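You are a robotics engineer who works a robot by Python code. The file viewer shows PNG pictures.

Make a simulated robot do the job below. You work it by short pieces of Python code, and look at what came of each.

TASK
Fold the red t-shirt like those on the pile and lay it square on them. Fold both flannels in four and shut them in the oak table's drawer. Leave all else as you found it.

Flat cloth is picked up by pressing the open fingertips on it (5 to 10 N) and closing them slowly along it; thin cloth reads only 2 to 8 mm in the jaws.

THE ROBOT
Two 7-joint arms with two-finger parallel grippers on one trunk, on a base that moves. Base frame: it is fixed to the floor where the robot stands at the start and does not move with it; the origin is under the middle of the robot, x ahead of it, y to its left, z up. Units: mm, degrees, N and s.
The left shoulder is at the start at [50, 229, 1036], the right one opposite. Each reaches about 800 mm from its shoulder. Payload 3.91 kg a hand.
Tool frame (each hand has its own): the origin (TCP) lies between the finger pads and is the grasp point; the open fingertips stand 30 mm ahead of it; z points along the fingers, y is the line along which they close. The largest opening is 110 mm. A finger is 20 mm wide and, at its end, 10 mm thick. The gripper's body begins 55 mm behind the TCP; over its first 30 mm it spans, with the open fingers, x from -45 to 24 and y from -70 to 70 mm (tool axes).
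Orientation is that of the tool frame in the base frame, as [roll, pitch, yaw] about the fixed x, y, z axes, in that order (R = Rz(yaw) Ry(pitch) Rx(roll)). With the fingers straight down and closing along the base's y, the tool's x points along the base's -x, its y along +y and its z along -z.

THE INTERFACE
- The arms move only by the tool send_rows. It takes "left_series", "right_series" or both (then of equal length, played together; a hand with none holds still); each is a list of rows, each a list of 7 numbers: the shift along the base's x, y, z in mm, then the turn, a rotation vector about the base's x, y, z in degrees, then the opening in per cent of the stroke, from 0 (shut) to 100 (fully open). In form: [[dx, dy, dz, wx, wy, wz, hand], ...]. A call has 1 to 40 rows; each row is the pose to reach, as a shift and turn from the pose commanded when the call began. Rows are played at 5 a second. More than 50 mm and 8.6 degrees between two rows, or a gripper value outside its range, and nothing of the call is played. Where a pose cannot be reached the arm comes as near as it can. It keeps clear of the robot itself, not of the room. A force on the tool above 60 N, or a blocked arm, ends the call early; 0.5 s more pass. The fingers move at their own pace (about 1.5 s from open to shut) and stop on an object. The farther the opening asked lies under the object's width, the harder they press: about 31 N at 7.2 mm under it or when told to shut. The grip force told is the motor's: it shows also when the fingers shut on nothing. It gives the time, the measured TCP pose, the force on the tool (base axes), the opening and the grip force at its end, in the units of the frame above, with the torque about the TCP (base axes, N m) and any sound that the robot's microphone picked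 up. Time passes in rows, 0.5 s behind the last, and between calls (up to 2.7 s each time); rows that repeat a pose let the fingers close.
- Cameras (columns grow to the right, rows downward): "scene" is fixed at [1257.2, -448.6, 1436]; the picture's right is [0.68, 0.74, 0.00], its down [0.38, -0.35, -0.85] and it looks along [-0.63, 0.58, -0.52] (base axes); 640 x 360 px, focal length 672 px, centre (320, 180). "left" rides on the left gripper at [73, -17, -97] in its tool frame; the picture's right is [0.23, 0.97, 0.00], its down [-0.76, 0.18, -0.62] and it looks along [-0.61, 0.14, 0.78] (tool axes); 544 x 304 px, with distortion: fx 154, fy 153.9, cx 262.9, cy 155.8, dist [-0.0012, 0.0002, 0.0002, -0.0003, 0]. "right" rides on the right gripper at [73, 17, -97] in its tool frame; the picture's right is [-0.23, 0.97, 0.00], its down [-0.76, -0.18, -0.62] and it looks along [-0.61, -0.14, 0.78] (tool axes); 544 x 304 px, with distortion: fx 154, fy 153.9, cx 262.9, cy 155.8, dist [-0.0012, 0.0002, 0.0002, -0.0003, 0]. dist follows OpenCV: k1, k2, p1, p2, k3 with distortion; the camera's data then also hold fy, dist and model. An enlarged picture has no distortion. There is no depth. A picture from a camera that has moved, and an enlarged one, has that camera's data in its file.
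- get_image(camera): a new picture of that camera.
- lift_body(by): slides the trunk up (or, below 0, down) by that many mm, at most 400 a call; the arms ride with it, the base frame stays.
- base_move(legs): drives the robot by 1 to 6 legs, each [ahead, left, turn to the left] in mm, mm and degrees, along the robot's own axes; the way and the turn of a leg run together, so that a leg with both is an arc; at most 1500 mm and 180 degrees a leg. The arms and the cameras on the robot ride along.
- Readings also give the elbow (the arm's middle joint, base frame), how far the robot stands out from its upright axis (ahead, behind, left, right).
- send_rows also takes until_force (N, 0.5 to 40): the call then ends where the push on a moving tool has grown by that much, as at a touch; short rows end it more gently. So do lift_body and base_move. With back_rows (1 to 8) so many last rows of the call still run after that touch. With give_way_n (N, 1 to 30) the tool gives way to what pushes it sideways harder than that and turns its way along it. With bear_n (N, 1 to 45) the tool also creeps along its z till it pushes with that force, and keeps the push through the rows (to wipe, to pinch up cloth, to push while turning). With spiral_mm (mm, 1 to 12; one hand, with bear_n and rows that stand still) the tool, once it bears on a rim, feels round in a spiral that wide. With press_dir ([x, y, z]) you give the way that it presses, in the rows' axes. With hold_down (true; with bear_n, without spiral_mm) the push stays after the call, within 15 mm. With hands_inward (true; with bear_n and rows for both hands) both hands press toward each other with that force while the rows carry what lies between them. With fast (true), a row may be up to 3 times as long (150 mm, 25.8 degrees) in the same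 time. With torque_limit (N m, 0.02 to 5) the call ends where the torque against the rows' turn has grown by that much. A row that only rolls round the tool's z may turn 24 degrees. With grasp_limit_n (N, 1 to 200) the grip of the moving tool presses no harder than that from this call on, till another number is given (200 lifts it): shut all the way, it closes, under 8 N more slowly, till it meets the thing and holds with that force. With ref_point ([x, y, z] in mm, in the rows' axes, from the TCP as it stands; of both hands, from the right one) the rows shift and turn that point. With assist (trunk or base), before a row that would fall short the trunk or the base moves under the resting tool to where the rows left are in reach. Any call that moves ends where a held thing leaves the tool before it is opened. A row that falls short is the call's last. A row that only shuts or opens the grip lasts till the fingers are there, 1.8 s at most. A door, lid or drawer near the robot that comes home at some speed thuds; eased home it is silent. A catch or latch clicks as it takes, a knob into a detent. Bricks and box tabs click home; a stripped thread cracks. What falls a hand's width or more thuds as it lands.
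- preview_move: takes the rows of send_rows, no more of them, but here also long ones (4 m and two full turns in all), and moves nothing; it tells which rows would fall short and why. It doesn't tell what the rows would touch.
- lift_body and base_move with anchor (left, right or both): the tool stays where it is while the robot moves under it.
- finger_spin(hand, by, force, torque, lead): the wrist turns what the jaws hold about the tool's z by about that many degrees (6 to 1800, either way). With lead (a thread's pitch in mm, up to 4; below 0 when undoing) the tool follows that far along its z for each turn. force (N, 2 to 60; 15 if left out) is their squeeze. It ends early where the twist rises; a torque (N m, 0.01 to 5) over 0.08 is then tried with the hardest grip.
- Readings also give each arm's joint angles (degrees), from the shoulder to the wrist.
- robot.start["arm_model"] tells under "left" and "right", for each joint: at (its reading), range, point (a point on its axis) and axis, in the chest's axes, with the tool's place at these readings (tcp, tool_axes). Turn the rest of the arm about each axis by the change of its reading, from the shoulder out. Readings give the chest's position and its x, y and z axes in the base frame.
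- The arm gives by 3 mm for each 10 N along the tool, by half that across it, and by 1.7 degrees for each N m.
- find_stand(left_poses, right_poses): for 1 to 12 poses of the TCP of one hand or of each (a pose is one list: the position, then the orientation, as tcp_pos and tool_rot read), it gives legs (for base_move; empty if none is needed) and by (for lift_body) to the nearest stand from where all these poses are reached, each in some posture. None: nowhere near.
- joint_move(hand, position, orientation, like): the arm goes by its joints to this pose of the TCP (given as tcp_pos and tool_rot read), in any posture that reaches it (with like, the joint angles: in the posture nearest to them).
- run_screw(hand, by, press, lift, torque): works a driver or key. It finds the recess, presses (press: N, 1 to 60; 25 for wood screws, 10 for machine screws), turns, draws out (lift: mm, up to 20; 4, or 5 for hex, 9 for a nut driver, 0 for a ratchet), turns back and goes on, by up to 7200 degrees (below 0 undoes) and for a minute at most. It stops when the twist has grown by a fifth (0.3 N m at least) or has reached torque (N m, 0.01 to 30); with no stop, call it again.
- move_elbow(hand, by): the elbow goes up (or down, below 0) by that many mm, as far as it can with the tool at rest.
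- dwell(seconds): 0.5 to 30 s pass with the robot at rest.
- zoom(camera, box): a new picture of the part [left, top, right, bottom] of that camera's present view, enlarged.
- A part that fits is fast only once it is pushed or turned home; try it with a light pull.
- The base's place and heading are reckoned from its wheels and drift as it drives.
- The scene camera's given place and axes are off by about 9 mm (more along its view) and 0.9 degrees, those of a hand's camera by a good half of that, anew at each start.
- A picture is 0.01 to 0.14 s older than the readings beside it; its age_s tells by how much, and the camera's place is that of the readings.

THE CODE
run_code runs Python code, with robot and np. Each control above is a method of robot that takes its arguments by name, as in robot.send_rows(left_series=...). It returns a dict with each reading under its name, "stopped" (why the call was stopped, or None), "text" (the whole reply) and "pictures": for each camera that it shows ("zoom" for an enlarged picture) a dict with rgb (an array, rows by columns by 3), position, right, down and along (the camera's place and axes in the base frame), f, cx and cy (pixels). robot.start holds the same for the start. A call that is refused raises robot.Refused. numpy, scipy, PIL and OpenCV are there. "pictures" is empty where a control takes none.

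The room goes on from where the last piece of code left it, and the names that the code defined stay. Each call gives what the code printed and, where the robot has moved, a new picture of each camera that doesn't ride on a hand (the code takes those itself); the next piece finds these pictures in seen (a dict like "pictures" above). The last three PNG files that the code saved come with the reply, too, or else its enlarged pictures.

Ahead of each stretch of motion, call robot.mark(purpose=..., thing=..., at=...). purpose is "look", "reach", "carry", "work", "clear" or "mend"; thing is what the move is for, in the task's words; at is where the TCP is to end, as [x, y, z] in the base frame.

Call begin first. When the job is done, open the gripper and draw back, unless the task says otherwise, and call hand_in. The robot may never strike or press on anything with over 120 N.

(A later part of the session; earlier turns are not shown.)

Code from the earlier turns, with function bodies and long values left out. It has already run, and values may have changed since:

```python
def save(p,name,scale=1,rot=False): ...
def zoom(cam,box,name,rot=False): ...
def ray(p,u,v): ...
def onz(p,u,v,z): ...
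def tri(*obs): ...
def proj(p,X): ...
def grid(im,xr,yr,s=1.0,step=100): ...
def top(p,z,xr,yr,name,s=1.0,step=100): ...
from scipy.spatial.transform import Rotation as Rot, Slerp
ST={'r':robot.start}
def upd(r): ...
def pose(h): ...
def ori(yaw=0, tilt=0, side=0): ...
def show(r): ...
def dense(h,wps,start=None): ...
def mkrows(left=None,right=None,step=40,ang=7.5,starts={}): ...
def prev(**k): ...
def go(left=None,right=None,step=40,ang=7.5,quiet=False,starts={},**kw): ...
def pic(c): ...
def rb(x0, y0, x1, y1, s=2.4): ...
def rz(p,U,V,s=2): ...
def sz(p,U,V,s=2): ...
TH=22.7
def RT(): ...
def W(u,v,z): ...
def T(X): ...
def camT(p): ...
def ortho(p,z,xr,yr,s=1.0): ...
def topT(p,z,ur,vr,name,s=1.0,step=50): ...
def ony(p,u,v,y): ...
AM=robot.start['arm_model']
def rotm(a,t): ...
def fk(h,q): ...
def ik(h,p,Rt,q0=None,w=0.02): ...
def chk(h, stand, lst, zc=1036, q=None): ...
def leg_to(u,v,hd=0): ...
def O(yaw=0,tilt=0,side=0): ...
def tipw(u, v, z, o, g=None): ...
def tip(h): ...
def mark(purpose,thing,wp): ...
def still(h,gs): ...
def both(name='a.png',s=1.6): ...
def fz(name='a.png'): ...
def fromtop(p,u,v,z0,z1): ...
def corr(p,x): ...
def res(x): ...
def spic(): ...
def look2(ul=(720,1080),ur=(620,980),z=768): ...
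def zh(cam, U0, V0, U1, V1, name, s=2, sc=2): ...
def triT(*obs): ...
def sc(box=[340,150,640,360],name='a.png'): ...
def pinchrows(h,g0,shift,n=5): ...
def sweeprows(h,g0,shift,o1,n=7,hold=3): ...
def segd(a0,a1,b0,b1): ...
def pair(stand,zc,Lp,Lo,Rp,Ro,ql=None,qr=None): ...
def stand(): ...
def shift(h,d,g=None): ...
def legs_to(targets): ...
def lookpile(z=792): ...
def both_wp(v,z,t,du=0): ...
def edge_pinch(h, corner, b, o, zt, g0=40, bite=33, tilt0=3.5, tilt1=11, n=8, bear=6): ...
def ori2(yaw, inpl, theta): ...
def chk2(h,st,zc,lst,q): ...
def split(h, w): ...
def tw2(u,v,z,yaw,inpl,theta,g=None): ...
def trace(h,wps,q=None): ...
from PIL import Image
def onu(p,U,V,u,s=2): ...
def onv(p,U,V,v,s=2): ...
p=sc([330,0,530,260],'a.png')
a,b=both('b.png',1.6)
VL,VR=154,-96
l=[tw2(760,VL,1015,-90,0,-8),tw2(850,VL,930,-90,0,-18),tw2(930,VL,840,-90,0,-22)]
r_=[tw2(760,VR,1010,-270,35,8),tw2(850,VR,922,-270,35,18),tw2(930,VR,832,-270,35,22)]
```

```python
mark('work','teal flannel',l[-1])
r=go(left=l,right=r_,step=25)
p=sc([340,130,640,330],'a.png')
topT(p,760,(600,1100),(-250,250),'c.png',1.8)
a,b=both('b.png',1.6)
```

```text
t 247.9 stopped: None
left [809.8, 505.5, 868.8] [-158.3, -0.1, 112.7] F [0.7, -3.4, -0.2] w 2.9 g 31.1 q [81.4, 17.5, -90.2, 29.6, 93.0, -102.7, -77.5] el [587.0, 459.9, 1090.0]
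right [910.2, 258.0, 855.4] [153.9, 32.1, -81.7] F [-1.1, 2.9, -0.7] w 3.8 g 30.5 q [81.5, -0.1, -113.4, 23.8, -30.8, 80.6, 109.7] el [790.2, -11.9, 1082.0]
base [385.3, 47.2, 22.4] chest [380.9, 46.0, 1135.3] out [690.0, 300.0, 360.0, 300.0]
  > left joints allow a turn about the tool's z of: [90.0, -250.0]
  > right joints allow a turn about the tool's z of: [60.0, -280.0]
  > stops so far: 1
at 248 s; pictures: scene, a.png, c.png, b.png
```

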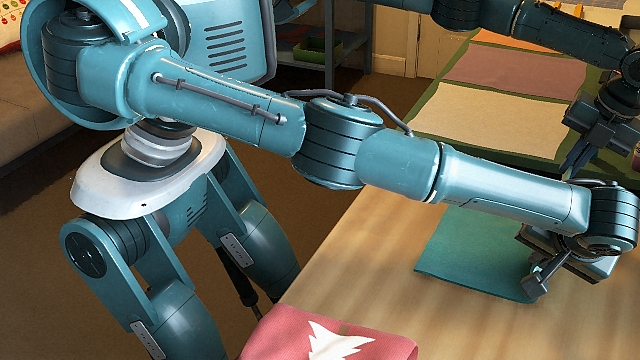

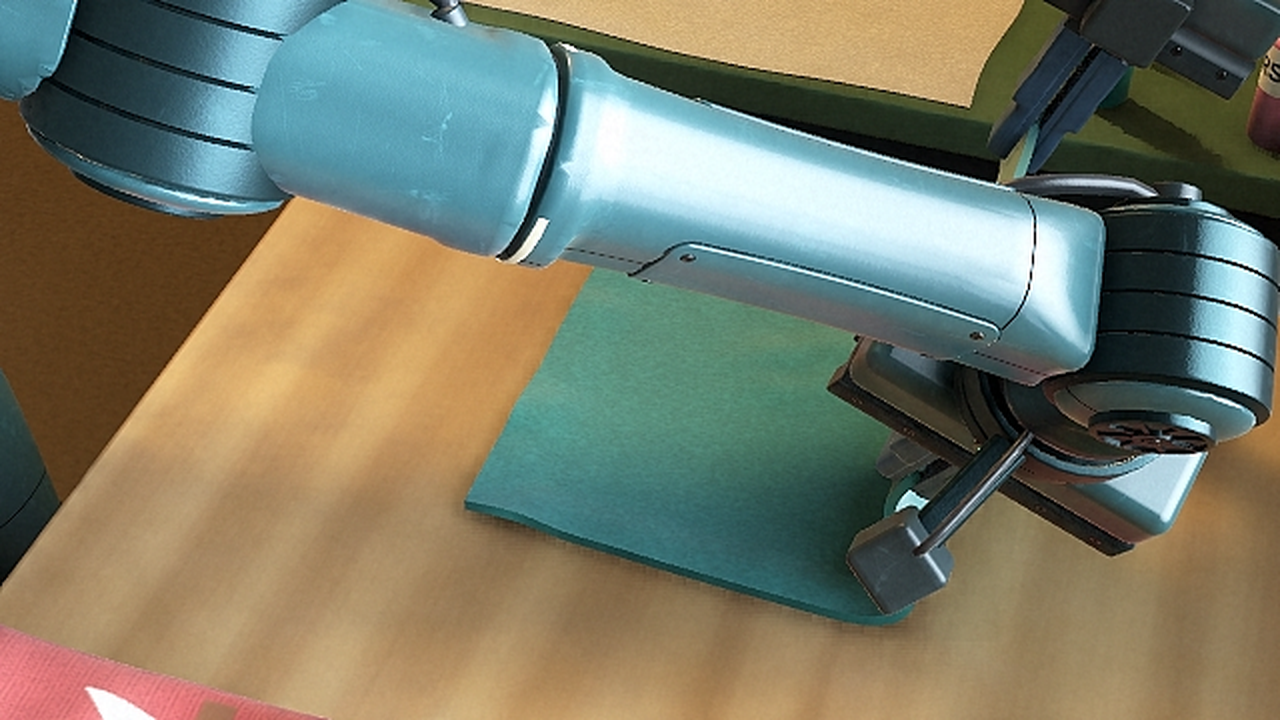

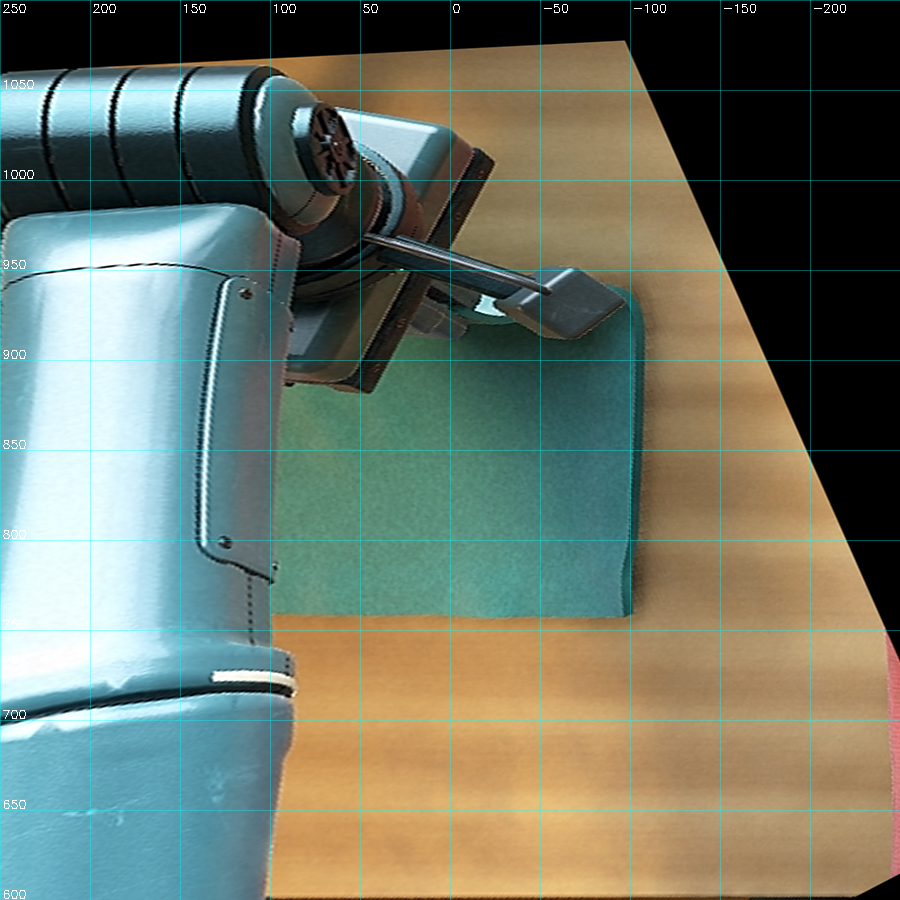

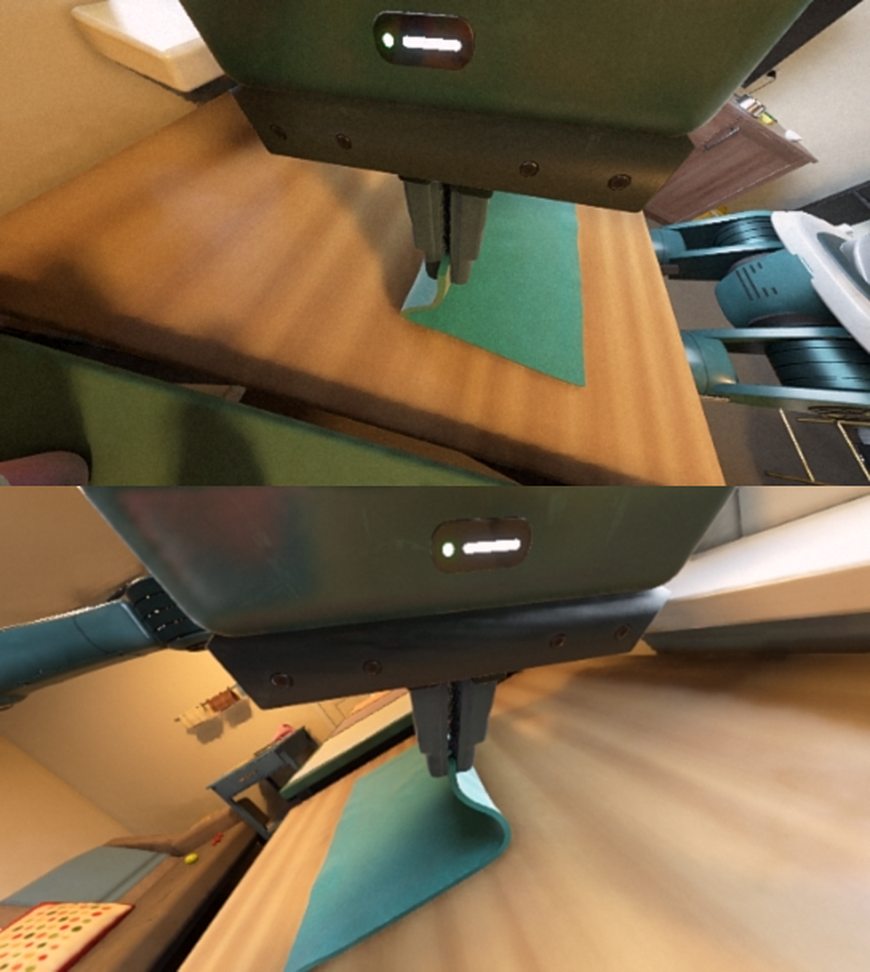

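```python
topT(a,763,(700,1000),(-150,250),'a.png',2.4)
topT(b,758,(700,1000),(-200,200),'c.png',2.4)
print(T(onz(*rz(a,585,386,1.6),765)),T(onz(*rz(a,403,315,1.6),768)))
print(T(onz(*rz(b,287,972-486,1.6),760)),T(onz(*rz(b,353,783-486,1.6),760)),T(onz(*rz(b,340,957-486,1.6),758)),T(onz(*rz(b,500,856-486,1.6),758)))
print(tip('left'),tip('right'))
```

```text
[762.32913215 166.92653052 765.        ] [941.24333238 164.3954776  768.        ]
[762.34159627 -97.92621046 760.        ] [757.88517028 159.42620543 760.        ] [ 804.48698779 -107.66941546  758.        ] [ 924.57253502 -105.97208738  758.        ]
[931.1 153.9 840.9] [930.  -96.1 832.6]
at 248 s; pictures: a.png, c.png
```

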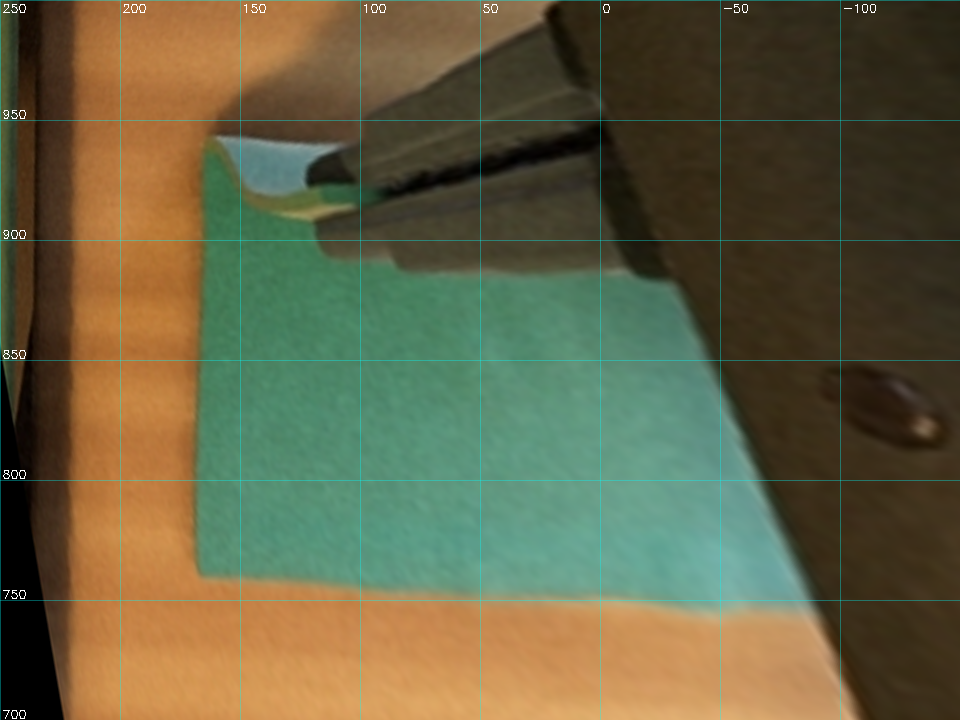

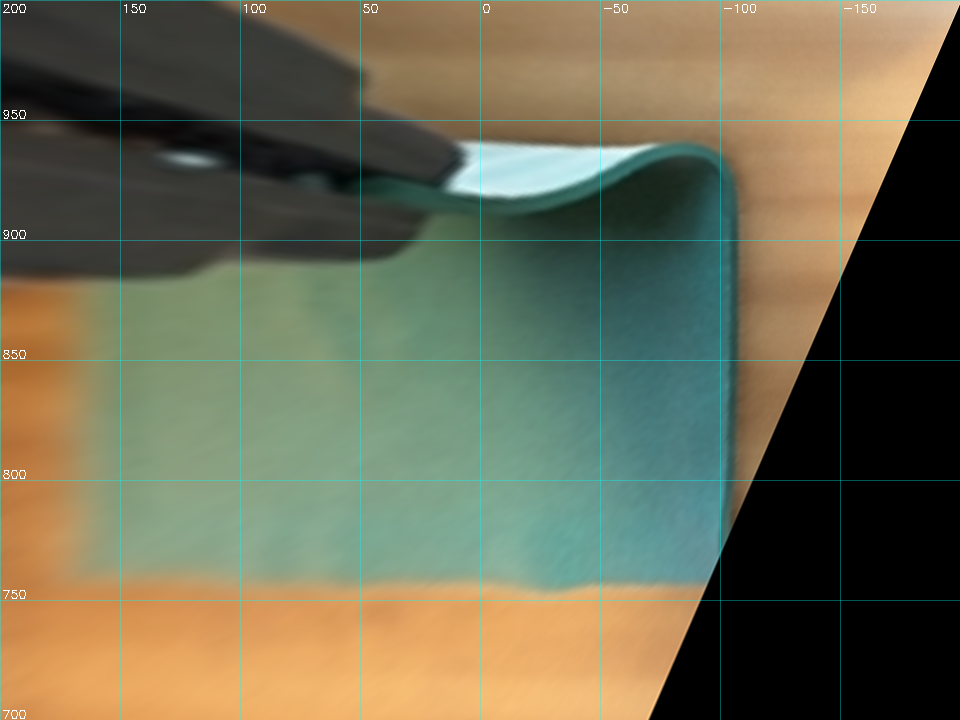

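```python
l=[tw2(875,155,848,-90,0,8),tw2(815,156,818,-90,0,30),tw2(781,156,779,-90,0,40)]
r_=[tw2(875,-94,842,-270,35,-6),tw2(815,-93,812,-270,35,-22),tw2(779,-92,776,-270,35,-30)]
pv=prev(left=l,right=r_,step=22)
if 'every row' in pv['text']:
    mark('work','teal flannel',l[-1])
    r=go(left=l,right=r_,step=22)
    p=sc([340,130,640,330],'a.png')
    topT(p,763,(650,1000),(-200,250),'c.png',2)
    a,b=both('b.png',2)
```

```text
11 rows: every row is in reach
t 253.3 stopped: None
left [641.1, 439.0, 801.1] [140.3, 0.0, 112.6] F [0.5, -0.8, -0.2] w 2.9 g 31.3 q [59.6, 70.1, -101.0, 131.0, 10.9, -60.4, -1.6] el [326.8, 580.1, 1068.3]
right [751.0, 194.2, 795.7] [-145.3, 30.2, -48.4] F [-1.1, 0.5, -1.1] w 3.8 g 31.2 q [21.4, 28.8, -53.2, 115.9, -148.8, 58.7, 141.1] el [670.8, -228.1, 878.2]
base [385.3, 47.2, 22.4] chest [381.1, 46.2, 1133.6] out [430.0, 300.0, 580.0, 440.0]
  > left joints allow a turn about the tool's z of: [190.0, -270.0]
  > right joints allow a turn about the tool's z of: [60.0, -360.0]
  > stops so far: 1
at 253 s; pictures: scene, a.png, c.png, b.png
```

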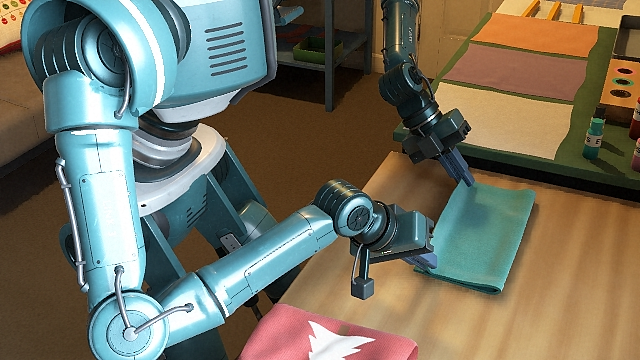

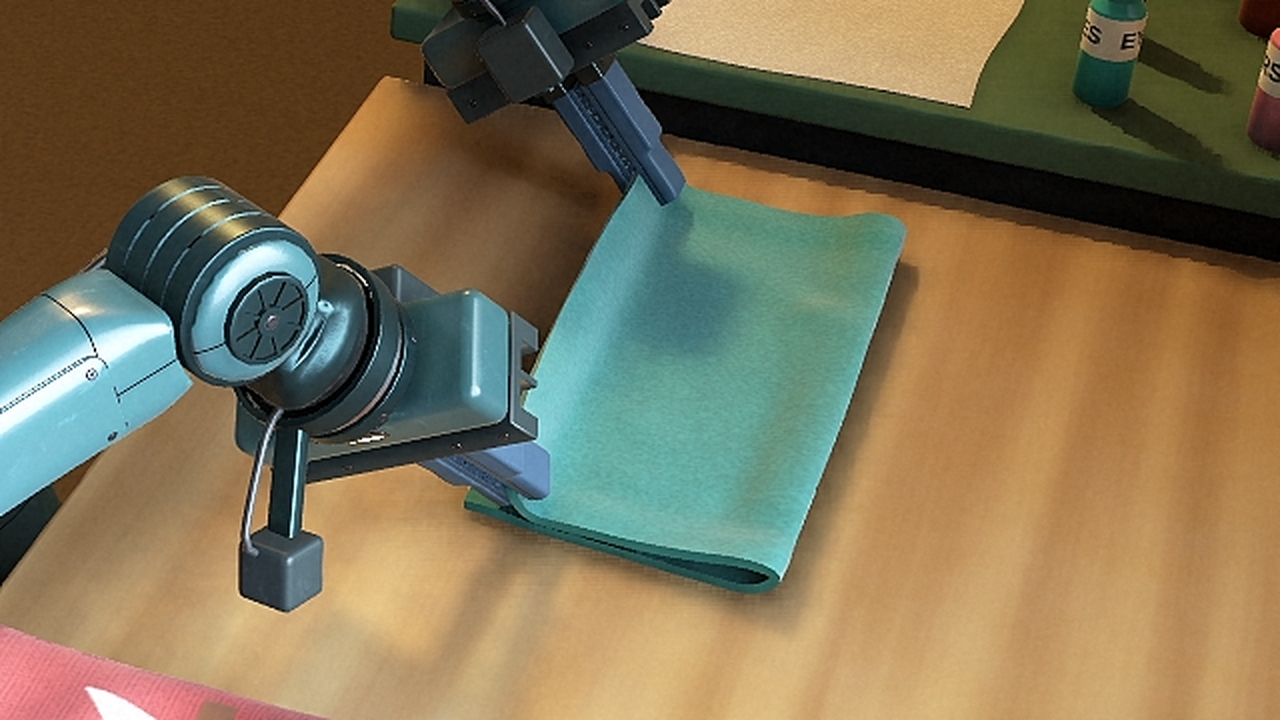

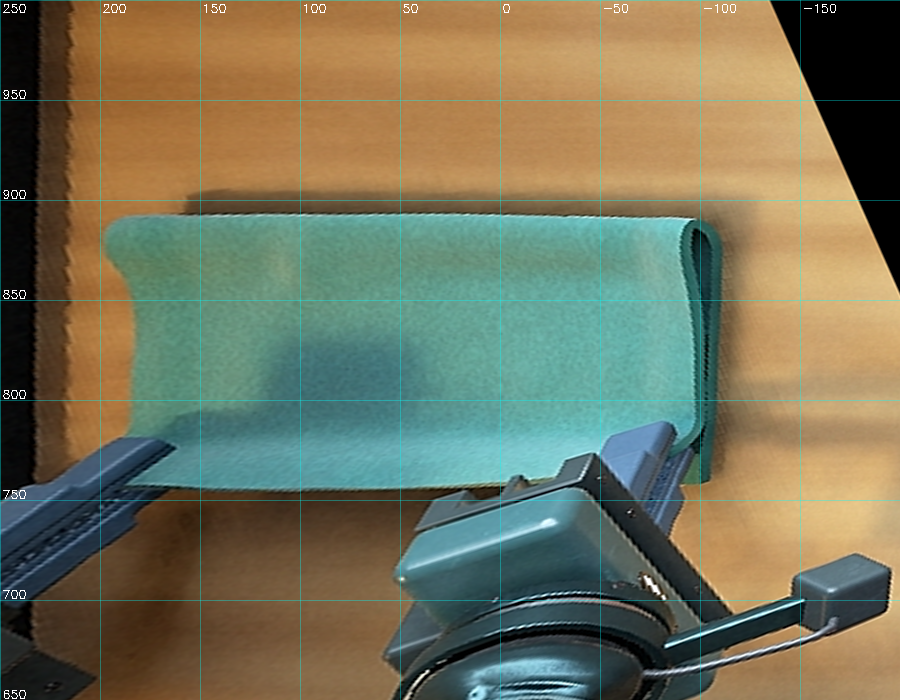

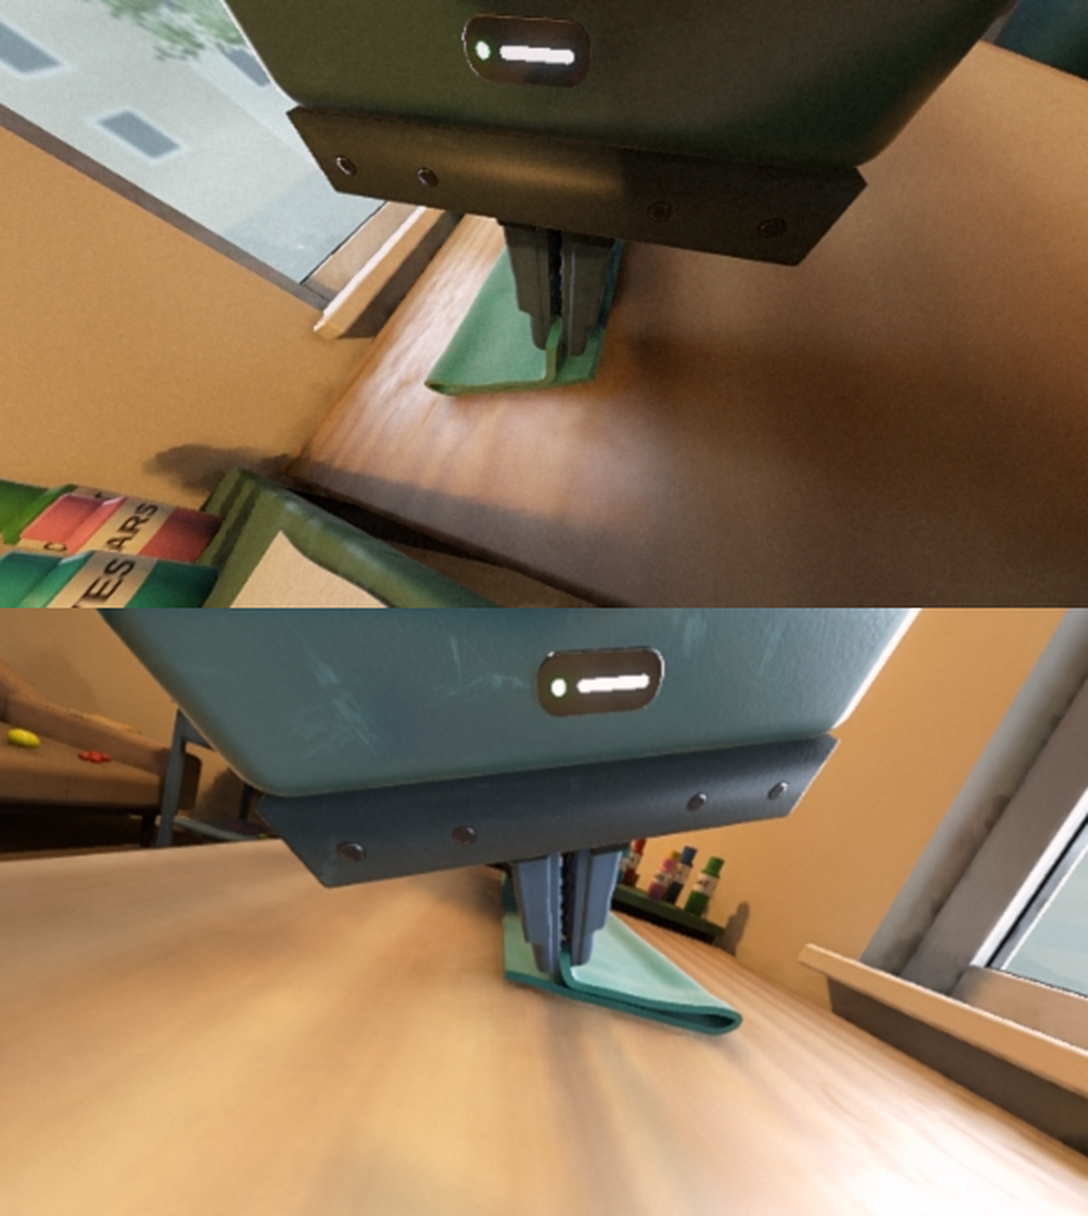

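```python
pl=zh('left',470,270,680,420,'a.png')
pr=zh('right',470,270,680,420,'b.png')
```

```text
at 253 s; pictures: a.png, b.png
```

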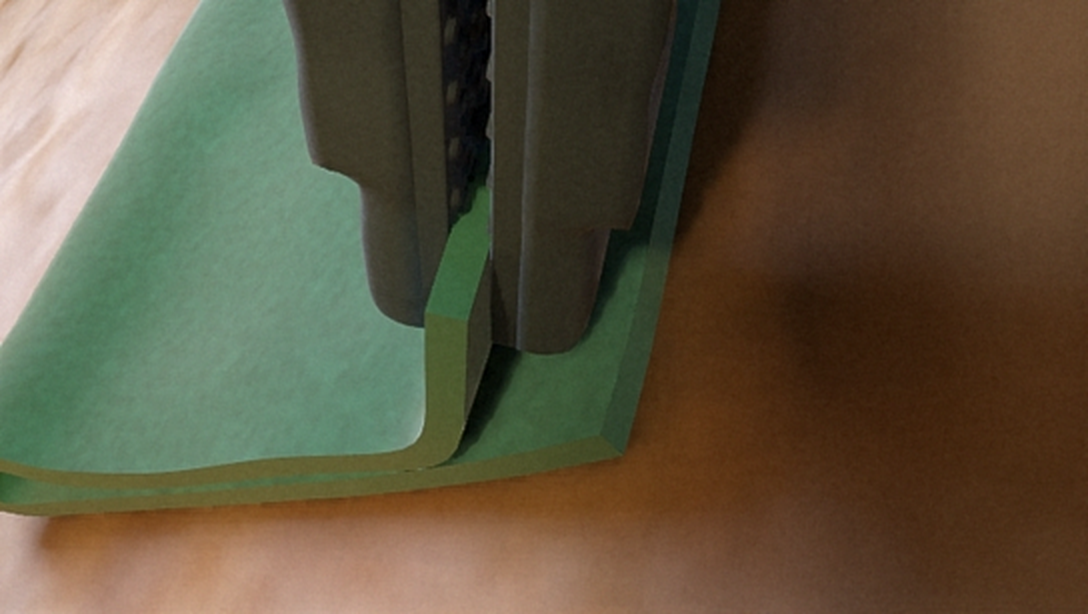

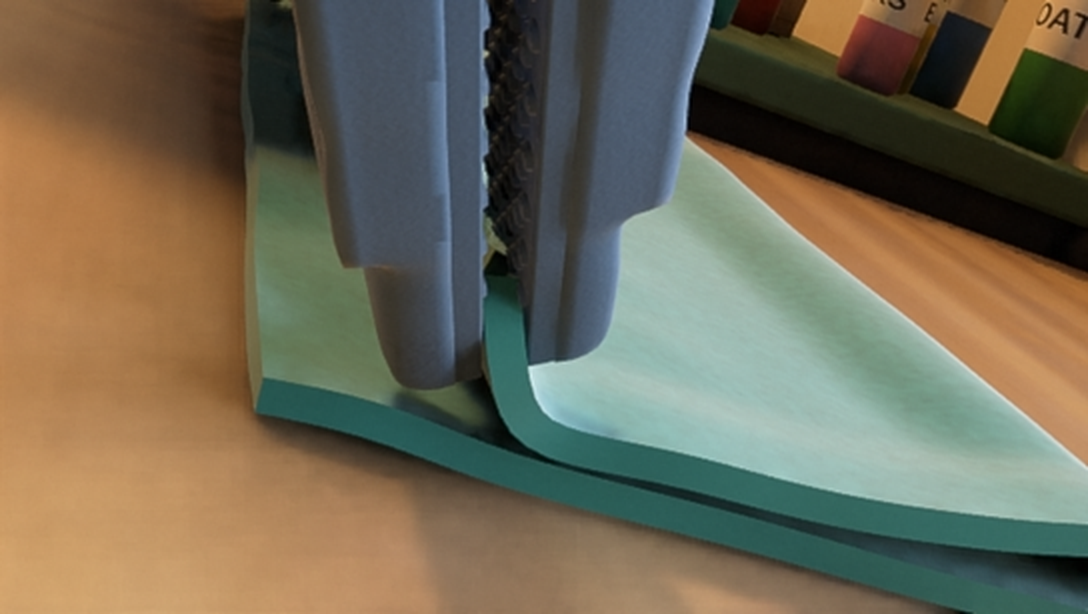

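```python
l=[tw2(778,156,782,-90,0,39,14),tw2(760,156,779,-90,0,28,14),tw2(742,156,778,-90,0,18,14),tw2(738,160,815,-80,0,8,20),tipw(790,165,870,(-40,0,0),35),tipw(826,160,850,(0,0,0),44)]
r_=[tw2(776,-92,779,-270,35,-29,14),tw2(758,-92,776,-270,33,-21,14),tw2(740,-92,775,-270,30,-14,14),tw2(728,-100,815,-270,25,-8,20),tw2(700,-140,900,-250,15,0,30),tw2(680,-190,940,-225,5,0,40)]
st=[3,10,10,20,30,30]
pv=prev(left=l,right=r_,step=st)
print(pv['text'][:400])
trace('right',r_);trace('left',l)
```

```text
22 rows: every row is in reach
every row is in reach
right 1 [  22.   29.  -53.  117. -148.   60.  142.] err 0
right 2 [  23.   27.  -53.  117. -144.   68.  145.] err 0
right 3 [  25.   25.  -53.  117. -140.   76.  149.] err 0
right 4 [  31.   23.  -52.  120. -134.   91.  156.] err 0
right 5 [  48.   22.  -50.  122. -108.  112.  151.] err 0
right 6 [ 66.  30. -60. 128. -93. 112. 137.] err 0
left 1 [  60.   70. -101.  132.   13.  -61.   -2.] err 0
left 2 [  65.   70. -100.  132.   31.  -63.  -11.] err 0
left 3 [ 68.  69. -99. 130.  46. -66. -18.] err 0
left 4 [ 75.  68. -94. 127.  66. -76. -17.] err 0
left 5 [ 81.  61. -87. 112.  84. -87.  11.] err 0
left 6 [ 79.  56. -87. 103.  82. -85.  48.] err 0
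at 253 s; pictures: scene
```

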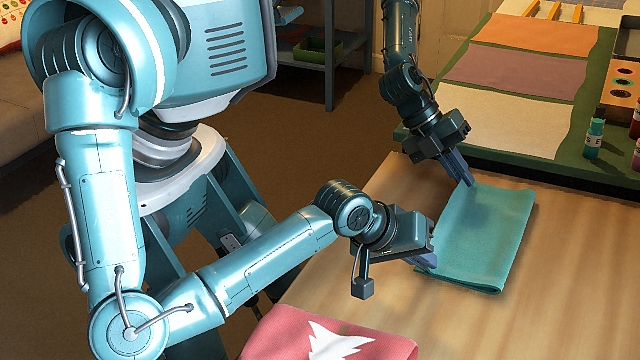

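```python
r_=r_[:4]+[tw2(705,-135,880,-270,15,-8,28),tw2(680,-180,930,-270,10,-10,35)]
pv=prev(left=l,right=r_,step=st)
if 'every row' in pv['text']:
    mark('clear','teal flannel',l[-1])
    r=go(left=l,right=r_,step=st)
    p=sc([340,130,640,330],'a.png')
    a,b=both('b.png',2)
    topT(a,768,(700,950),(-150,250),'c.png',2.4)
```

```text
22 rows: right hand would fall short: row 20, 21, 22 (row 20: joint 6, 7 at its end (1 is at the shoulder); short by 8.0 mm and 1.0 degrees; another posture of the arm reaches the last pose; with assist the robot looks for a place from which the rows are in reach)
at 253 s; pictures: scene
```

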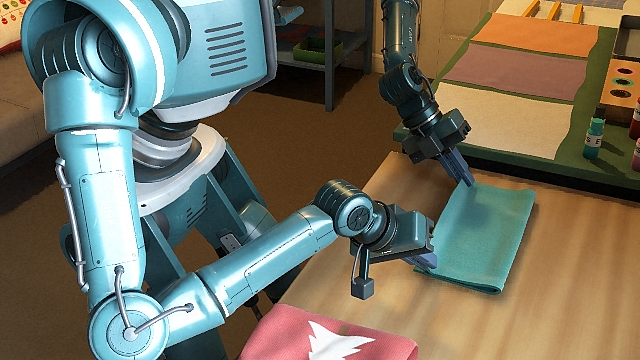

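```python
print(stand())
print([ (j['range']) for j in robot.start['arm_model']['right']['joints']] if 'joints' in robot.start['arm_model']['right'] else robot.start['arm_model']['right'])
```

```text
(np.float64(373.7), np.float64(-105.1), -0.3)
{'at': [92.08, 20.79, -80.9, 125.31, -82.61, 96.98, -74.72], 'range': [[-66.0, 170.0], [-23.0, 147.0], [-147.0, 147.0], [2.0, 144.0], [-164.0, 164.0], [-115.0, 115.0], [-172.0, 172.0]], 'point': [[50.0, -164.6, 0.0], [50.0, -229.0, 0.0], [136.9, -262.0, 3.2], [346.5, -320.6, 14.0], [340.9, -223.7, 28.0], [288.1, -28.2, 52.4], [288.0, -28.3, -2.6]], 'axis': [[0.0, -1.0, 0.0], [0.0364, 0.0, -0.9993], [0.9343, -0.3549, 0.034], [-0.092, -0.1479, 0.9847], [-0.2589, 0.9584, 0.1198], [-0.9653, -0.261, 0.0013], [-0.0008, -0.002, -1.0]], 'slides': [False, False, False, False, False, False, False], 'tcp': [287.9, -28.5, -137.6], 'tool_axes': [[-1.0, 0.0026, 0.0008], [0.0026, 1.0, -0.002], [-0.0008, -0.002, -1.0]]}
at 253 s; pictures: none, as the robot has not moved
```

```python
def Q2(yaw,inpl,theta): return ori2(yaw,inpl,theta)
qr=np.array(ST['r']['right_joint angles'])
rng=np.random.default_rng(0)
lo,hi=np.array(AM['right']['range']).T
def sols(h,st,zc,p,Q,n=25):
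    lo,hi=np.array(AM[h]['range']).T;out=[]
    Rs=Rot.from_euler('z',st[2],degrees=True);tcp=np.array(p,float)-Q.apply([0,0,30])
    for i in range(n):
        q0=lo+(hi-lo)*(0.2+0.6*rng.random(7))
        q,e,a=ik(h,Rs.inv().apply(tcp-[st[0],st[1],zc]),Rs.inv()*Q,q0)
        if e<2 and a<1: out.append(q)
    return out
for yaw,sg in((-90,1),(-270,-1)):
  for th in (45,70):
    for pu in (590,360):
        S=sols('right',(320,20,0),1133,(pu,-415,672),Q2(yaw,0,sg*th),14)
        S=sorted(S,key=lambda q:-np.min(np.minimum(q-lo,hi-q)))
        print(yaw,th,pu,len(S),[q.round().tolist() for q in S[:2]])
```

```text
-90 45 590 13 [[2.0, 88.0, -80.0, 112.0, -58.0, -40.0, -129.0], [7.0, 88.0, -85.0, 112.0, -58.0, -40.0, -129.0]]
-90 45 360 10 [[127.0, 99.0, 117.0, 105.0, 94.0, 71.0, 66.0], [7.0, 80.0, -130.0, 105.0, 101.0, 81.0, 67.0]]
-90 70 590 12 [[-6.0, 75.0, -81.0, 96.0, 97.0, 68.0, 67.0], [8.0, 75.0, -98.0, 96.0, -80.0, -71.0, -112.0]]
-90 70 360 13 [[-37.0, 65.0, -80.0, 82.0, -96.0, -96.0, -107.0], [-33.0, 65.0, -85.0, 82.0, 86.0, 97.0, 73.0]]
-270 45 590 12 [[26.0, 88.0, -104.0, 112.0, -58.0, -40.0, 51.0], [5.0, 88.0, -83.0, 112.0, -58.0, -40.0, 51.0]]
-270 45 360 11 [[-19.0, 82.0, -100.0, 105.0, -82.0, -76.0, 66.0], [-16.0, 82.0, -103.0, 105.0, -82.0, -77.0, 66.0]]
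-270 70 590 14 [[-9.0, 75.0, -77.0, 96.0, 96.0, 67.0, -113.0], [-10.0, 75.0, -75.0, 96.0, 95.0, 66.0, -113.0]]
-270 70 360 12 [[139.0, 116.0, 107.0, 82.0, -99.0, -94.0, 74.0], [-45.0, 64.0, -68.0, 82.0, 79.0, 92.0, -106.0]]
at 253 s; pictures: none, as the robot has not moved
```

```python
r_=r_[:4]+[tw2(715,-130,870,-265,26,-12,28),tw2(700,-175,915,-260,26,-15,35)]
pv=prev(left=l,right=r_,step=st)
if 'every row' in pv['text']:
    mark('clear','teal flannel',l[-1])
    r=go(left=l,right=r_,step=st)
    p=sc([340,130,640,330],'a.png')
    a,b=both('b.png',2)
    topT(a,768,(700,950),(-150,250),'c.png',2.4)
```

```text
22 rows: every row is in reach
t 258.2 stopped: None
left [700.2, 467.1, 880.3] [179.9, -0.4, -157.2] F [-0.3, 0.2, -0.2] w 48.4 g 0.1 q [78.8, 55.2, -86.9, 102.3, 82.7, -85.8, 47.5] el [422.0, 574.1, 1097.0]
right [714.3, 93.3, 941.0] [-162.8, 25.1, -49.9] F [-0.2, 0.2, -0.6] w 38.9 g 0.0 q [34.2, 36.1, -36.6, 138.6, -114.7, 97.4, 149.1] el [727.2, -245.0, 929.1]
base [385.3, 47.2, 22.4] chest [381.0, 46.2, 1133.3] out [510.0, 300.0, 530.0, 470.0]
  > left joints allow a turn about the tool's z of: [220.0, -120.0]
  > right joints allow a turn about the tool's z of: [30.0, -330.0]
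  > stops so far: 1
at 258 s; pictures: scene, a.png, b.png, c.png
```

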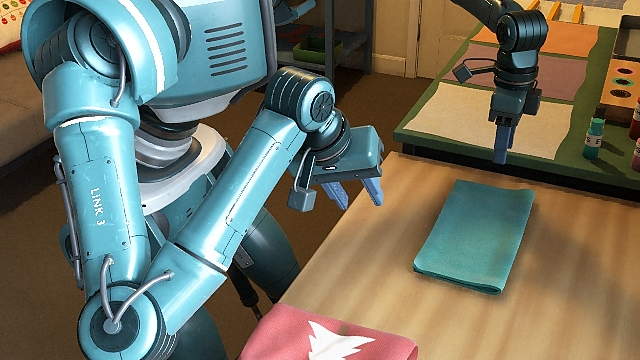

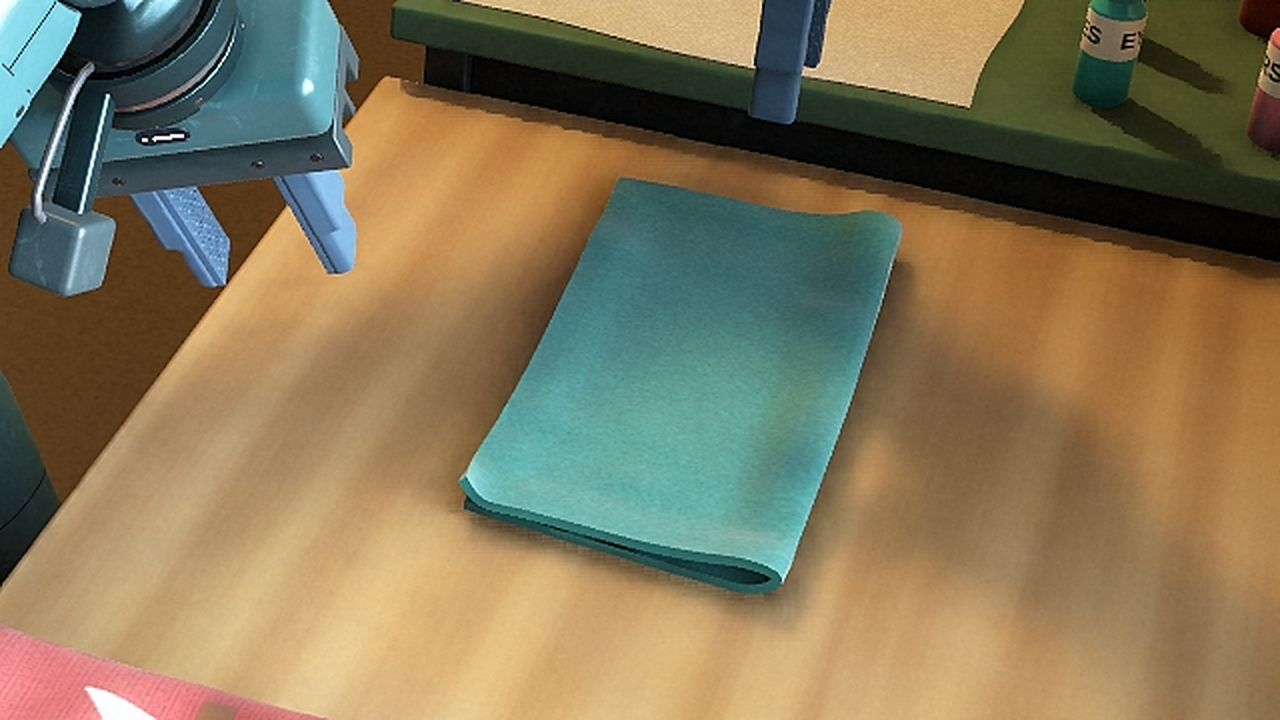

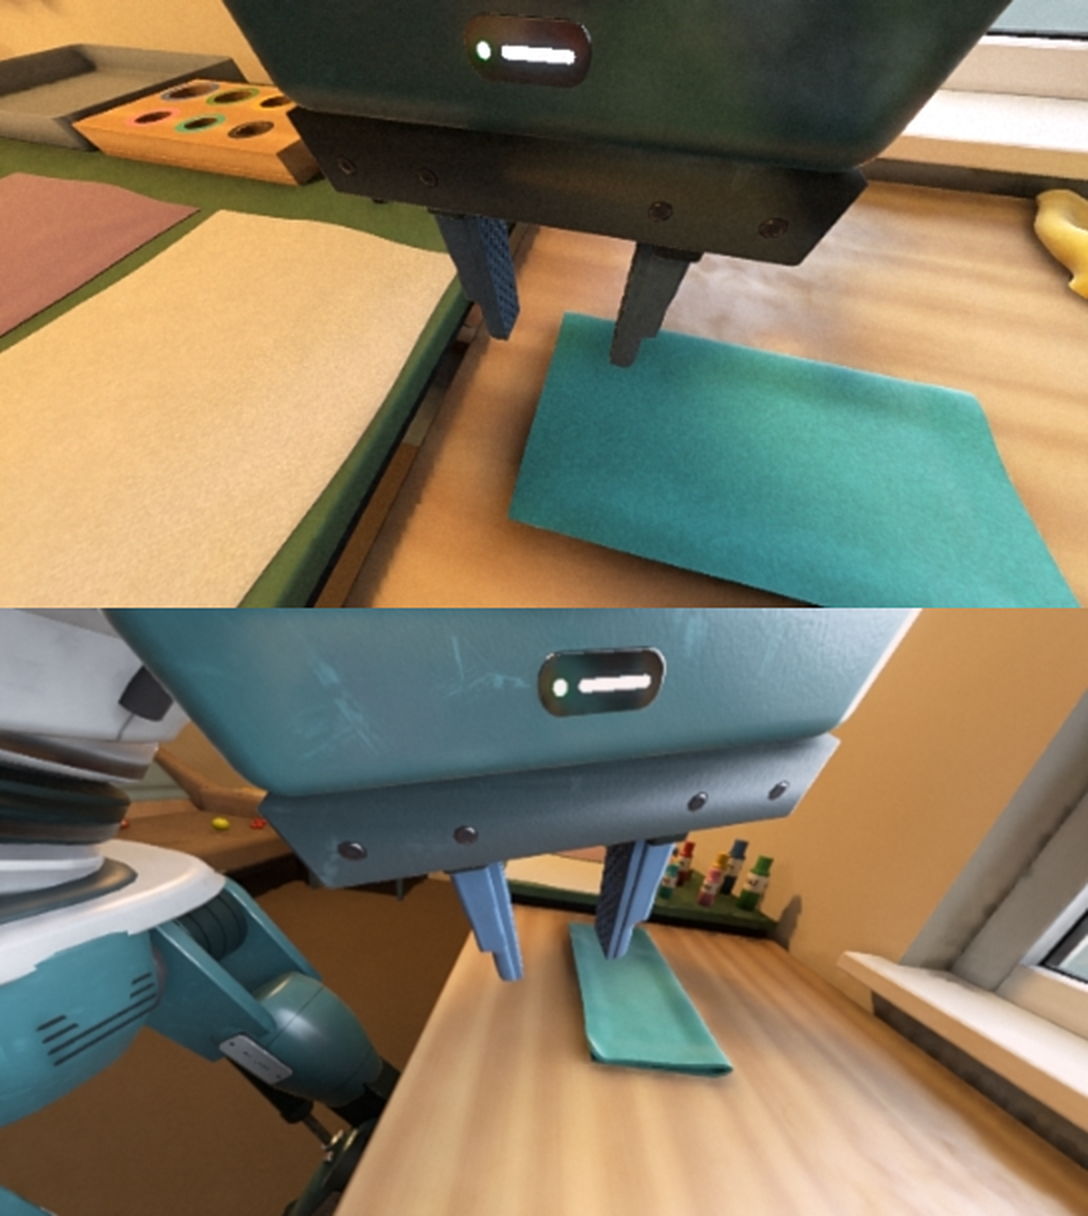

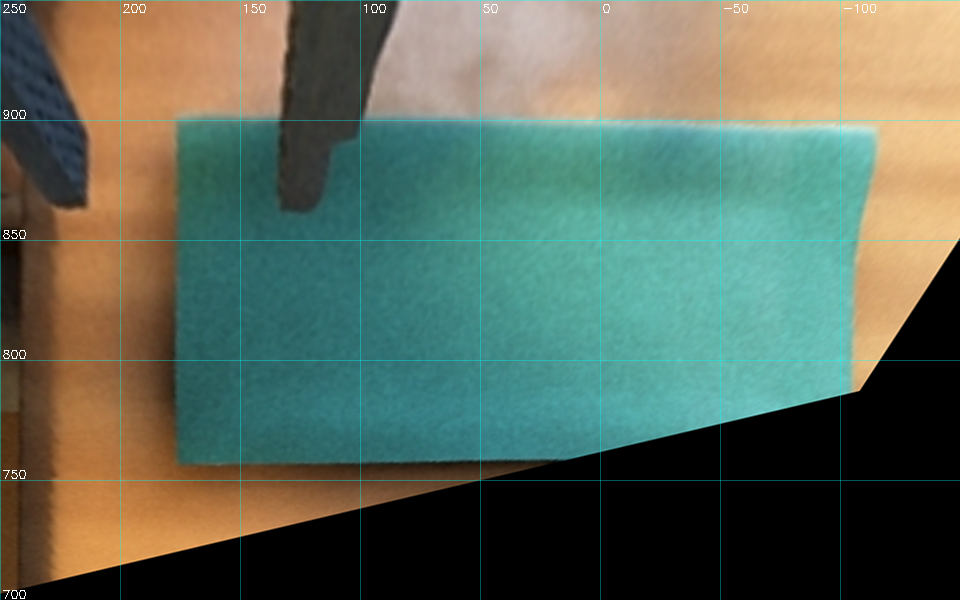

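```python
P0=robot.start['pictures']
print(P0.keys())
Image.fromarray(np.vstack([np.pad(P0[k]['rgb'],((0,0),(0,640-P0[k]['rgb'].shape[1]),(0,0))) for k in P0])).resize((1024,int(1.6*(360+304*2)))).save('a.png')
print(robot.start['text'][:3000])
ql=np.array(ST['r']['left_joint angles'])
l2=[tipw(826,140,770,(0,0,-12)),tipw(826,120,830,(0,0,-10)),tipw(826,50,870,(0,0,5)),tipw(826,-25,835,(0,0,25)),tipw(826,-72,785,(0,0,38))]
trace('left',l2)
```

```text
dict_keys(['scene', 'right', 'left'])
clock: 0.0
left_tcp_pos: [317.0, 330.1, 903.6]
left_tool_rot: [179.8, 0.0, 179.8]
left_ft_force: [0.0, 0.0, 0.0]
left_wrist_torque: [0.0, 0.0, 0.0]
left_width: 109.9
left_grasp_force: 0.0
left_joint angles: [95.5, 83.7, -83.1, 130.6, 98.5, -99.1, 47.5]
left_elbow: [102.8, 535.0, 1044.1]
right_tcp_pos: [287.9, -28.5, 898.7]
right_tool_rot: [-179.9, 0.0, 179.8]
right_ft_force: [0.0, 0.0, 0.0]
right_wrist_torque: [0.0, 0.0, 0.0]
right_width: 109.9
right_grasp_force: 0.0
right_joint angles: [92.1, 20.8, -80.9, 125.3, -82.6, 97.0, -74.7]
right_elbow: [347.2, -320.9, 1050.0]
trunk travel left (down, up): [-256.0, 247.0]
robot x, y, heading: [0.8, -0.2, -0.1]
stands out: [400.0, 300.0, 600.0, 380.0]
chest position: [0.0, 0.1, 1036.5]
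chest axes: [[1.0, 0.0, 0.0], [0.0, 1.0, 0.0], [0.0, 0.0, 1.0]]
left 1 [ 68.  56. -87.  97.  85. -68.  40.] err 0
left 2 [ 74.  55. -85. 102.  86. -77.  46.] err 0
left 3 [ 83.  37. -89. 101.  82. -93.  65.] err 0
left 4 [  82.   11.  -98.   83.   77. -104.   74.] err 0
left 5 [  76.   -9. -106.   58.   73. -107.   71.] err 0
at 258 s; pictures: a.png
```

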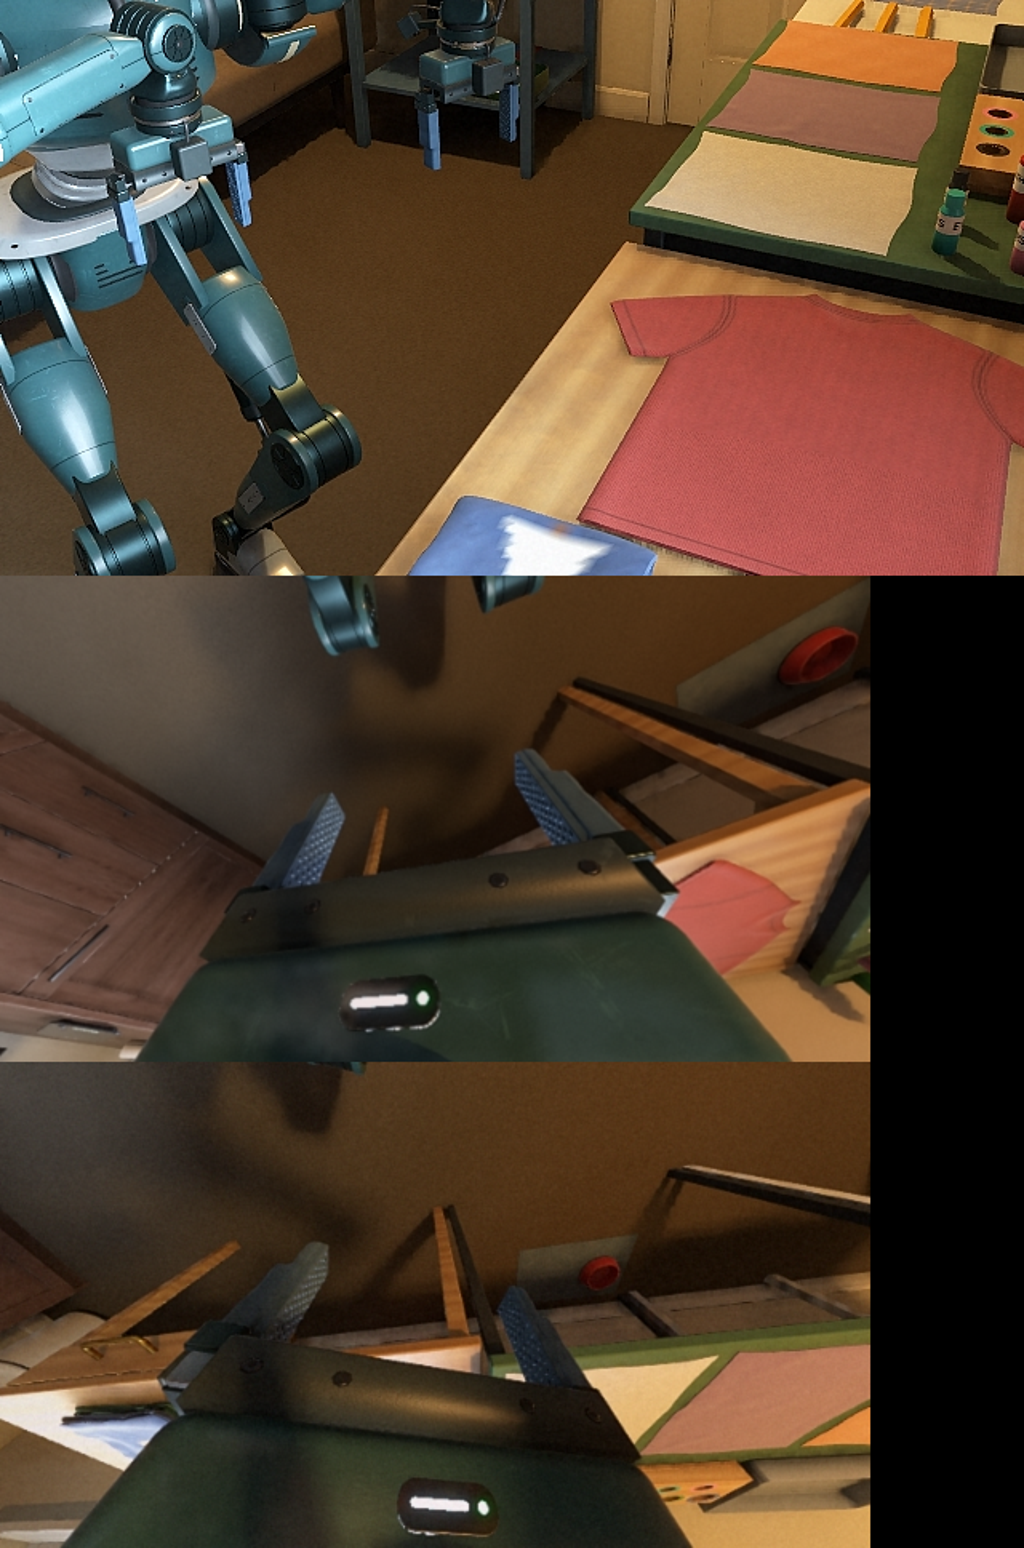

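```python
ps=spic()
for q in [(83,250),(62,240),(150,330),(110,330)]:
    print(q,onu(ps,*q,374,1),onu(ps,*q,450,1))
def elb(h,q):
    r=ST['r'];Rc=Rot.from_euler('z',r['robot x, y, heading'][2],degrees=True);c=np.array(r['chest position'])
    return fk(h,q)[2]
rr=[tw2(670,-280,930,-262,18,-25,35),tw2(620,-380,925,-266,8,-40,35),tw2(590,-450,900,-270,0,-55,35)]
trace('right',rr)
pv=prev(right=rr,step=40);print(pv['text'][:500])
```

```text
(83, 250) [ 374. -365.  868.] [ 450. -430.  937.]
(62, 240) [ 374. -393.  904.] [ 450. -455.  969.]
(150, 330) [ 374. -274.  640.] [ 450. -350.  738.]
(110, 330) [ 374. -353.  710.] [ 450. -420.  800.]
right 1 [ 108.   76. -113.  141.  -95.   56.  142.] err 48
right 2 [ 128.  137. -126.  141.  -97.   67.   87.] err 92
right 3 [  76.  144. -135.  141.   53.   10.  -89.] err 90
9 rows: right hand would fall short: row 1, 2, 3, 4, 5, 6, 7, 8, 9 (row 1: joint 4 at its end (1 is at the shoulder); short by 3.0 mm and 0.0 degrees; the last pose is in reach with the trunk moved by 100.0 mm; with assist the robot looks for a place from which the rows are in reach)
right hand would fall short: row 1, 2, 3, 4, 5, 6, 7, 8, 9 (row 1: joint 4 at its end (1 is at the shoulder); short by 3.0 mm and 0.0 degrees; the last pose is in reach with the trunk moved by 100.0 mm; with assist the robot looks for a place from which the rows are in reach)
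at 258 s; pictures: scene
```

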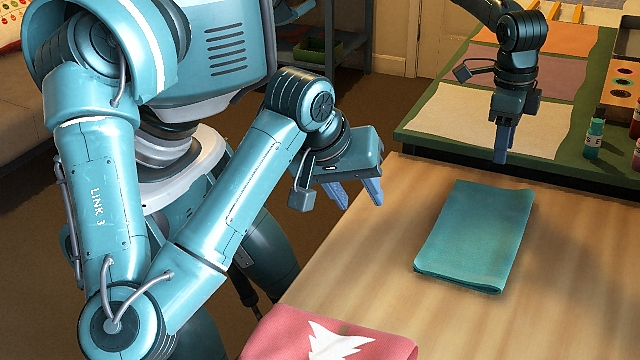

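```python
def trace2(h,wps,q=None,st=None,zc=None,start=None):
    r=ST['r'];q=np.array(r[h+'_joint angles']) if q is None else q
    st=stand() if st is None else st;zc=r['chest position'][2] if zc is None else zc
    Rc=Rot.from_euler('z',st[2]+TH,degrees=True);c=W(st[0],st[1],zc)
    P,Q,G=dense(h,wps,start)
    for i in range(1,len(P)):
        rv=(Q[i]*Q[i-1].inv()).as_rotvec();mx=0
        for t in np.linspace(0,1,7)[1:]:
            q,e,a=ik(h,Rc.inv().apply(P[i-1]+(P[i]-P[i-1])*t-c),Rc.inv()*Rot.from_rotvec(rv*t)*Q[i-1],q);mx=max(mx,e)
        pts=fk(h,q)[2]
        print(h,i,q.round(),'err %.0f'%mx,'elbow',T(Rc.apply(pts[3])+c).round(),'wrist',T(Rc.apply(pts[5])+c).round())
    return q
rr=[tw2(725,-300,925,-260,22,-20,35),tw2(700,-450,920,-268,12,-32,35),tw2(650,-560,905,-280,0,-45,35)]
trace2('right',rr)
pv=prev(right=rr,step=40)
```

```text
right 1 [  19.   59.  -13.  138. -101.   88.  130.] err 0 elbow [ 494. -597.  984.] wrist [ 671. -393. 1117.]
right 2 [ -32.   51.   44.  141. -106.   84.  106.] err 6 elbow [ 334. -582.  969.] wrist [ 592. -504. 1102.]
right 3 [ -63.   34.   62.  141. -118.   55.   99.] err 15 elbow [ 205. -520. 1013.] wrist [ 501. -550. 1057.]
12 rows: right hand would fall short: row 10, 11 (row 10: joint 4 at its end (1 is at the shoulder); short by 9.0 mm and 2.0 degrees; the last pose is in reach with the trunk moved by 50.0 mm; with assist the robot looks for a place from which the rows are in reach)
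at 258 s; pictures: scene
```

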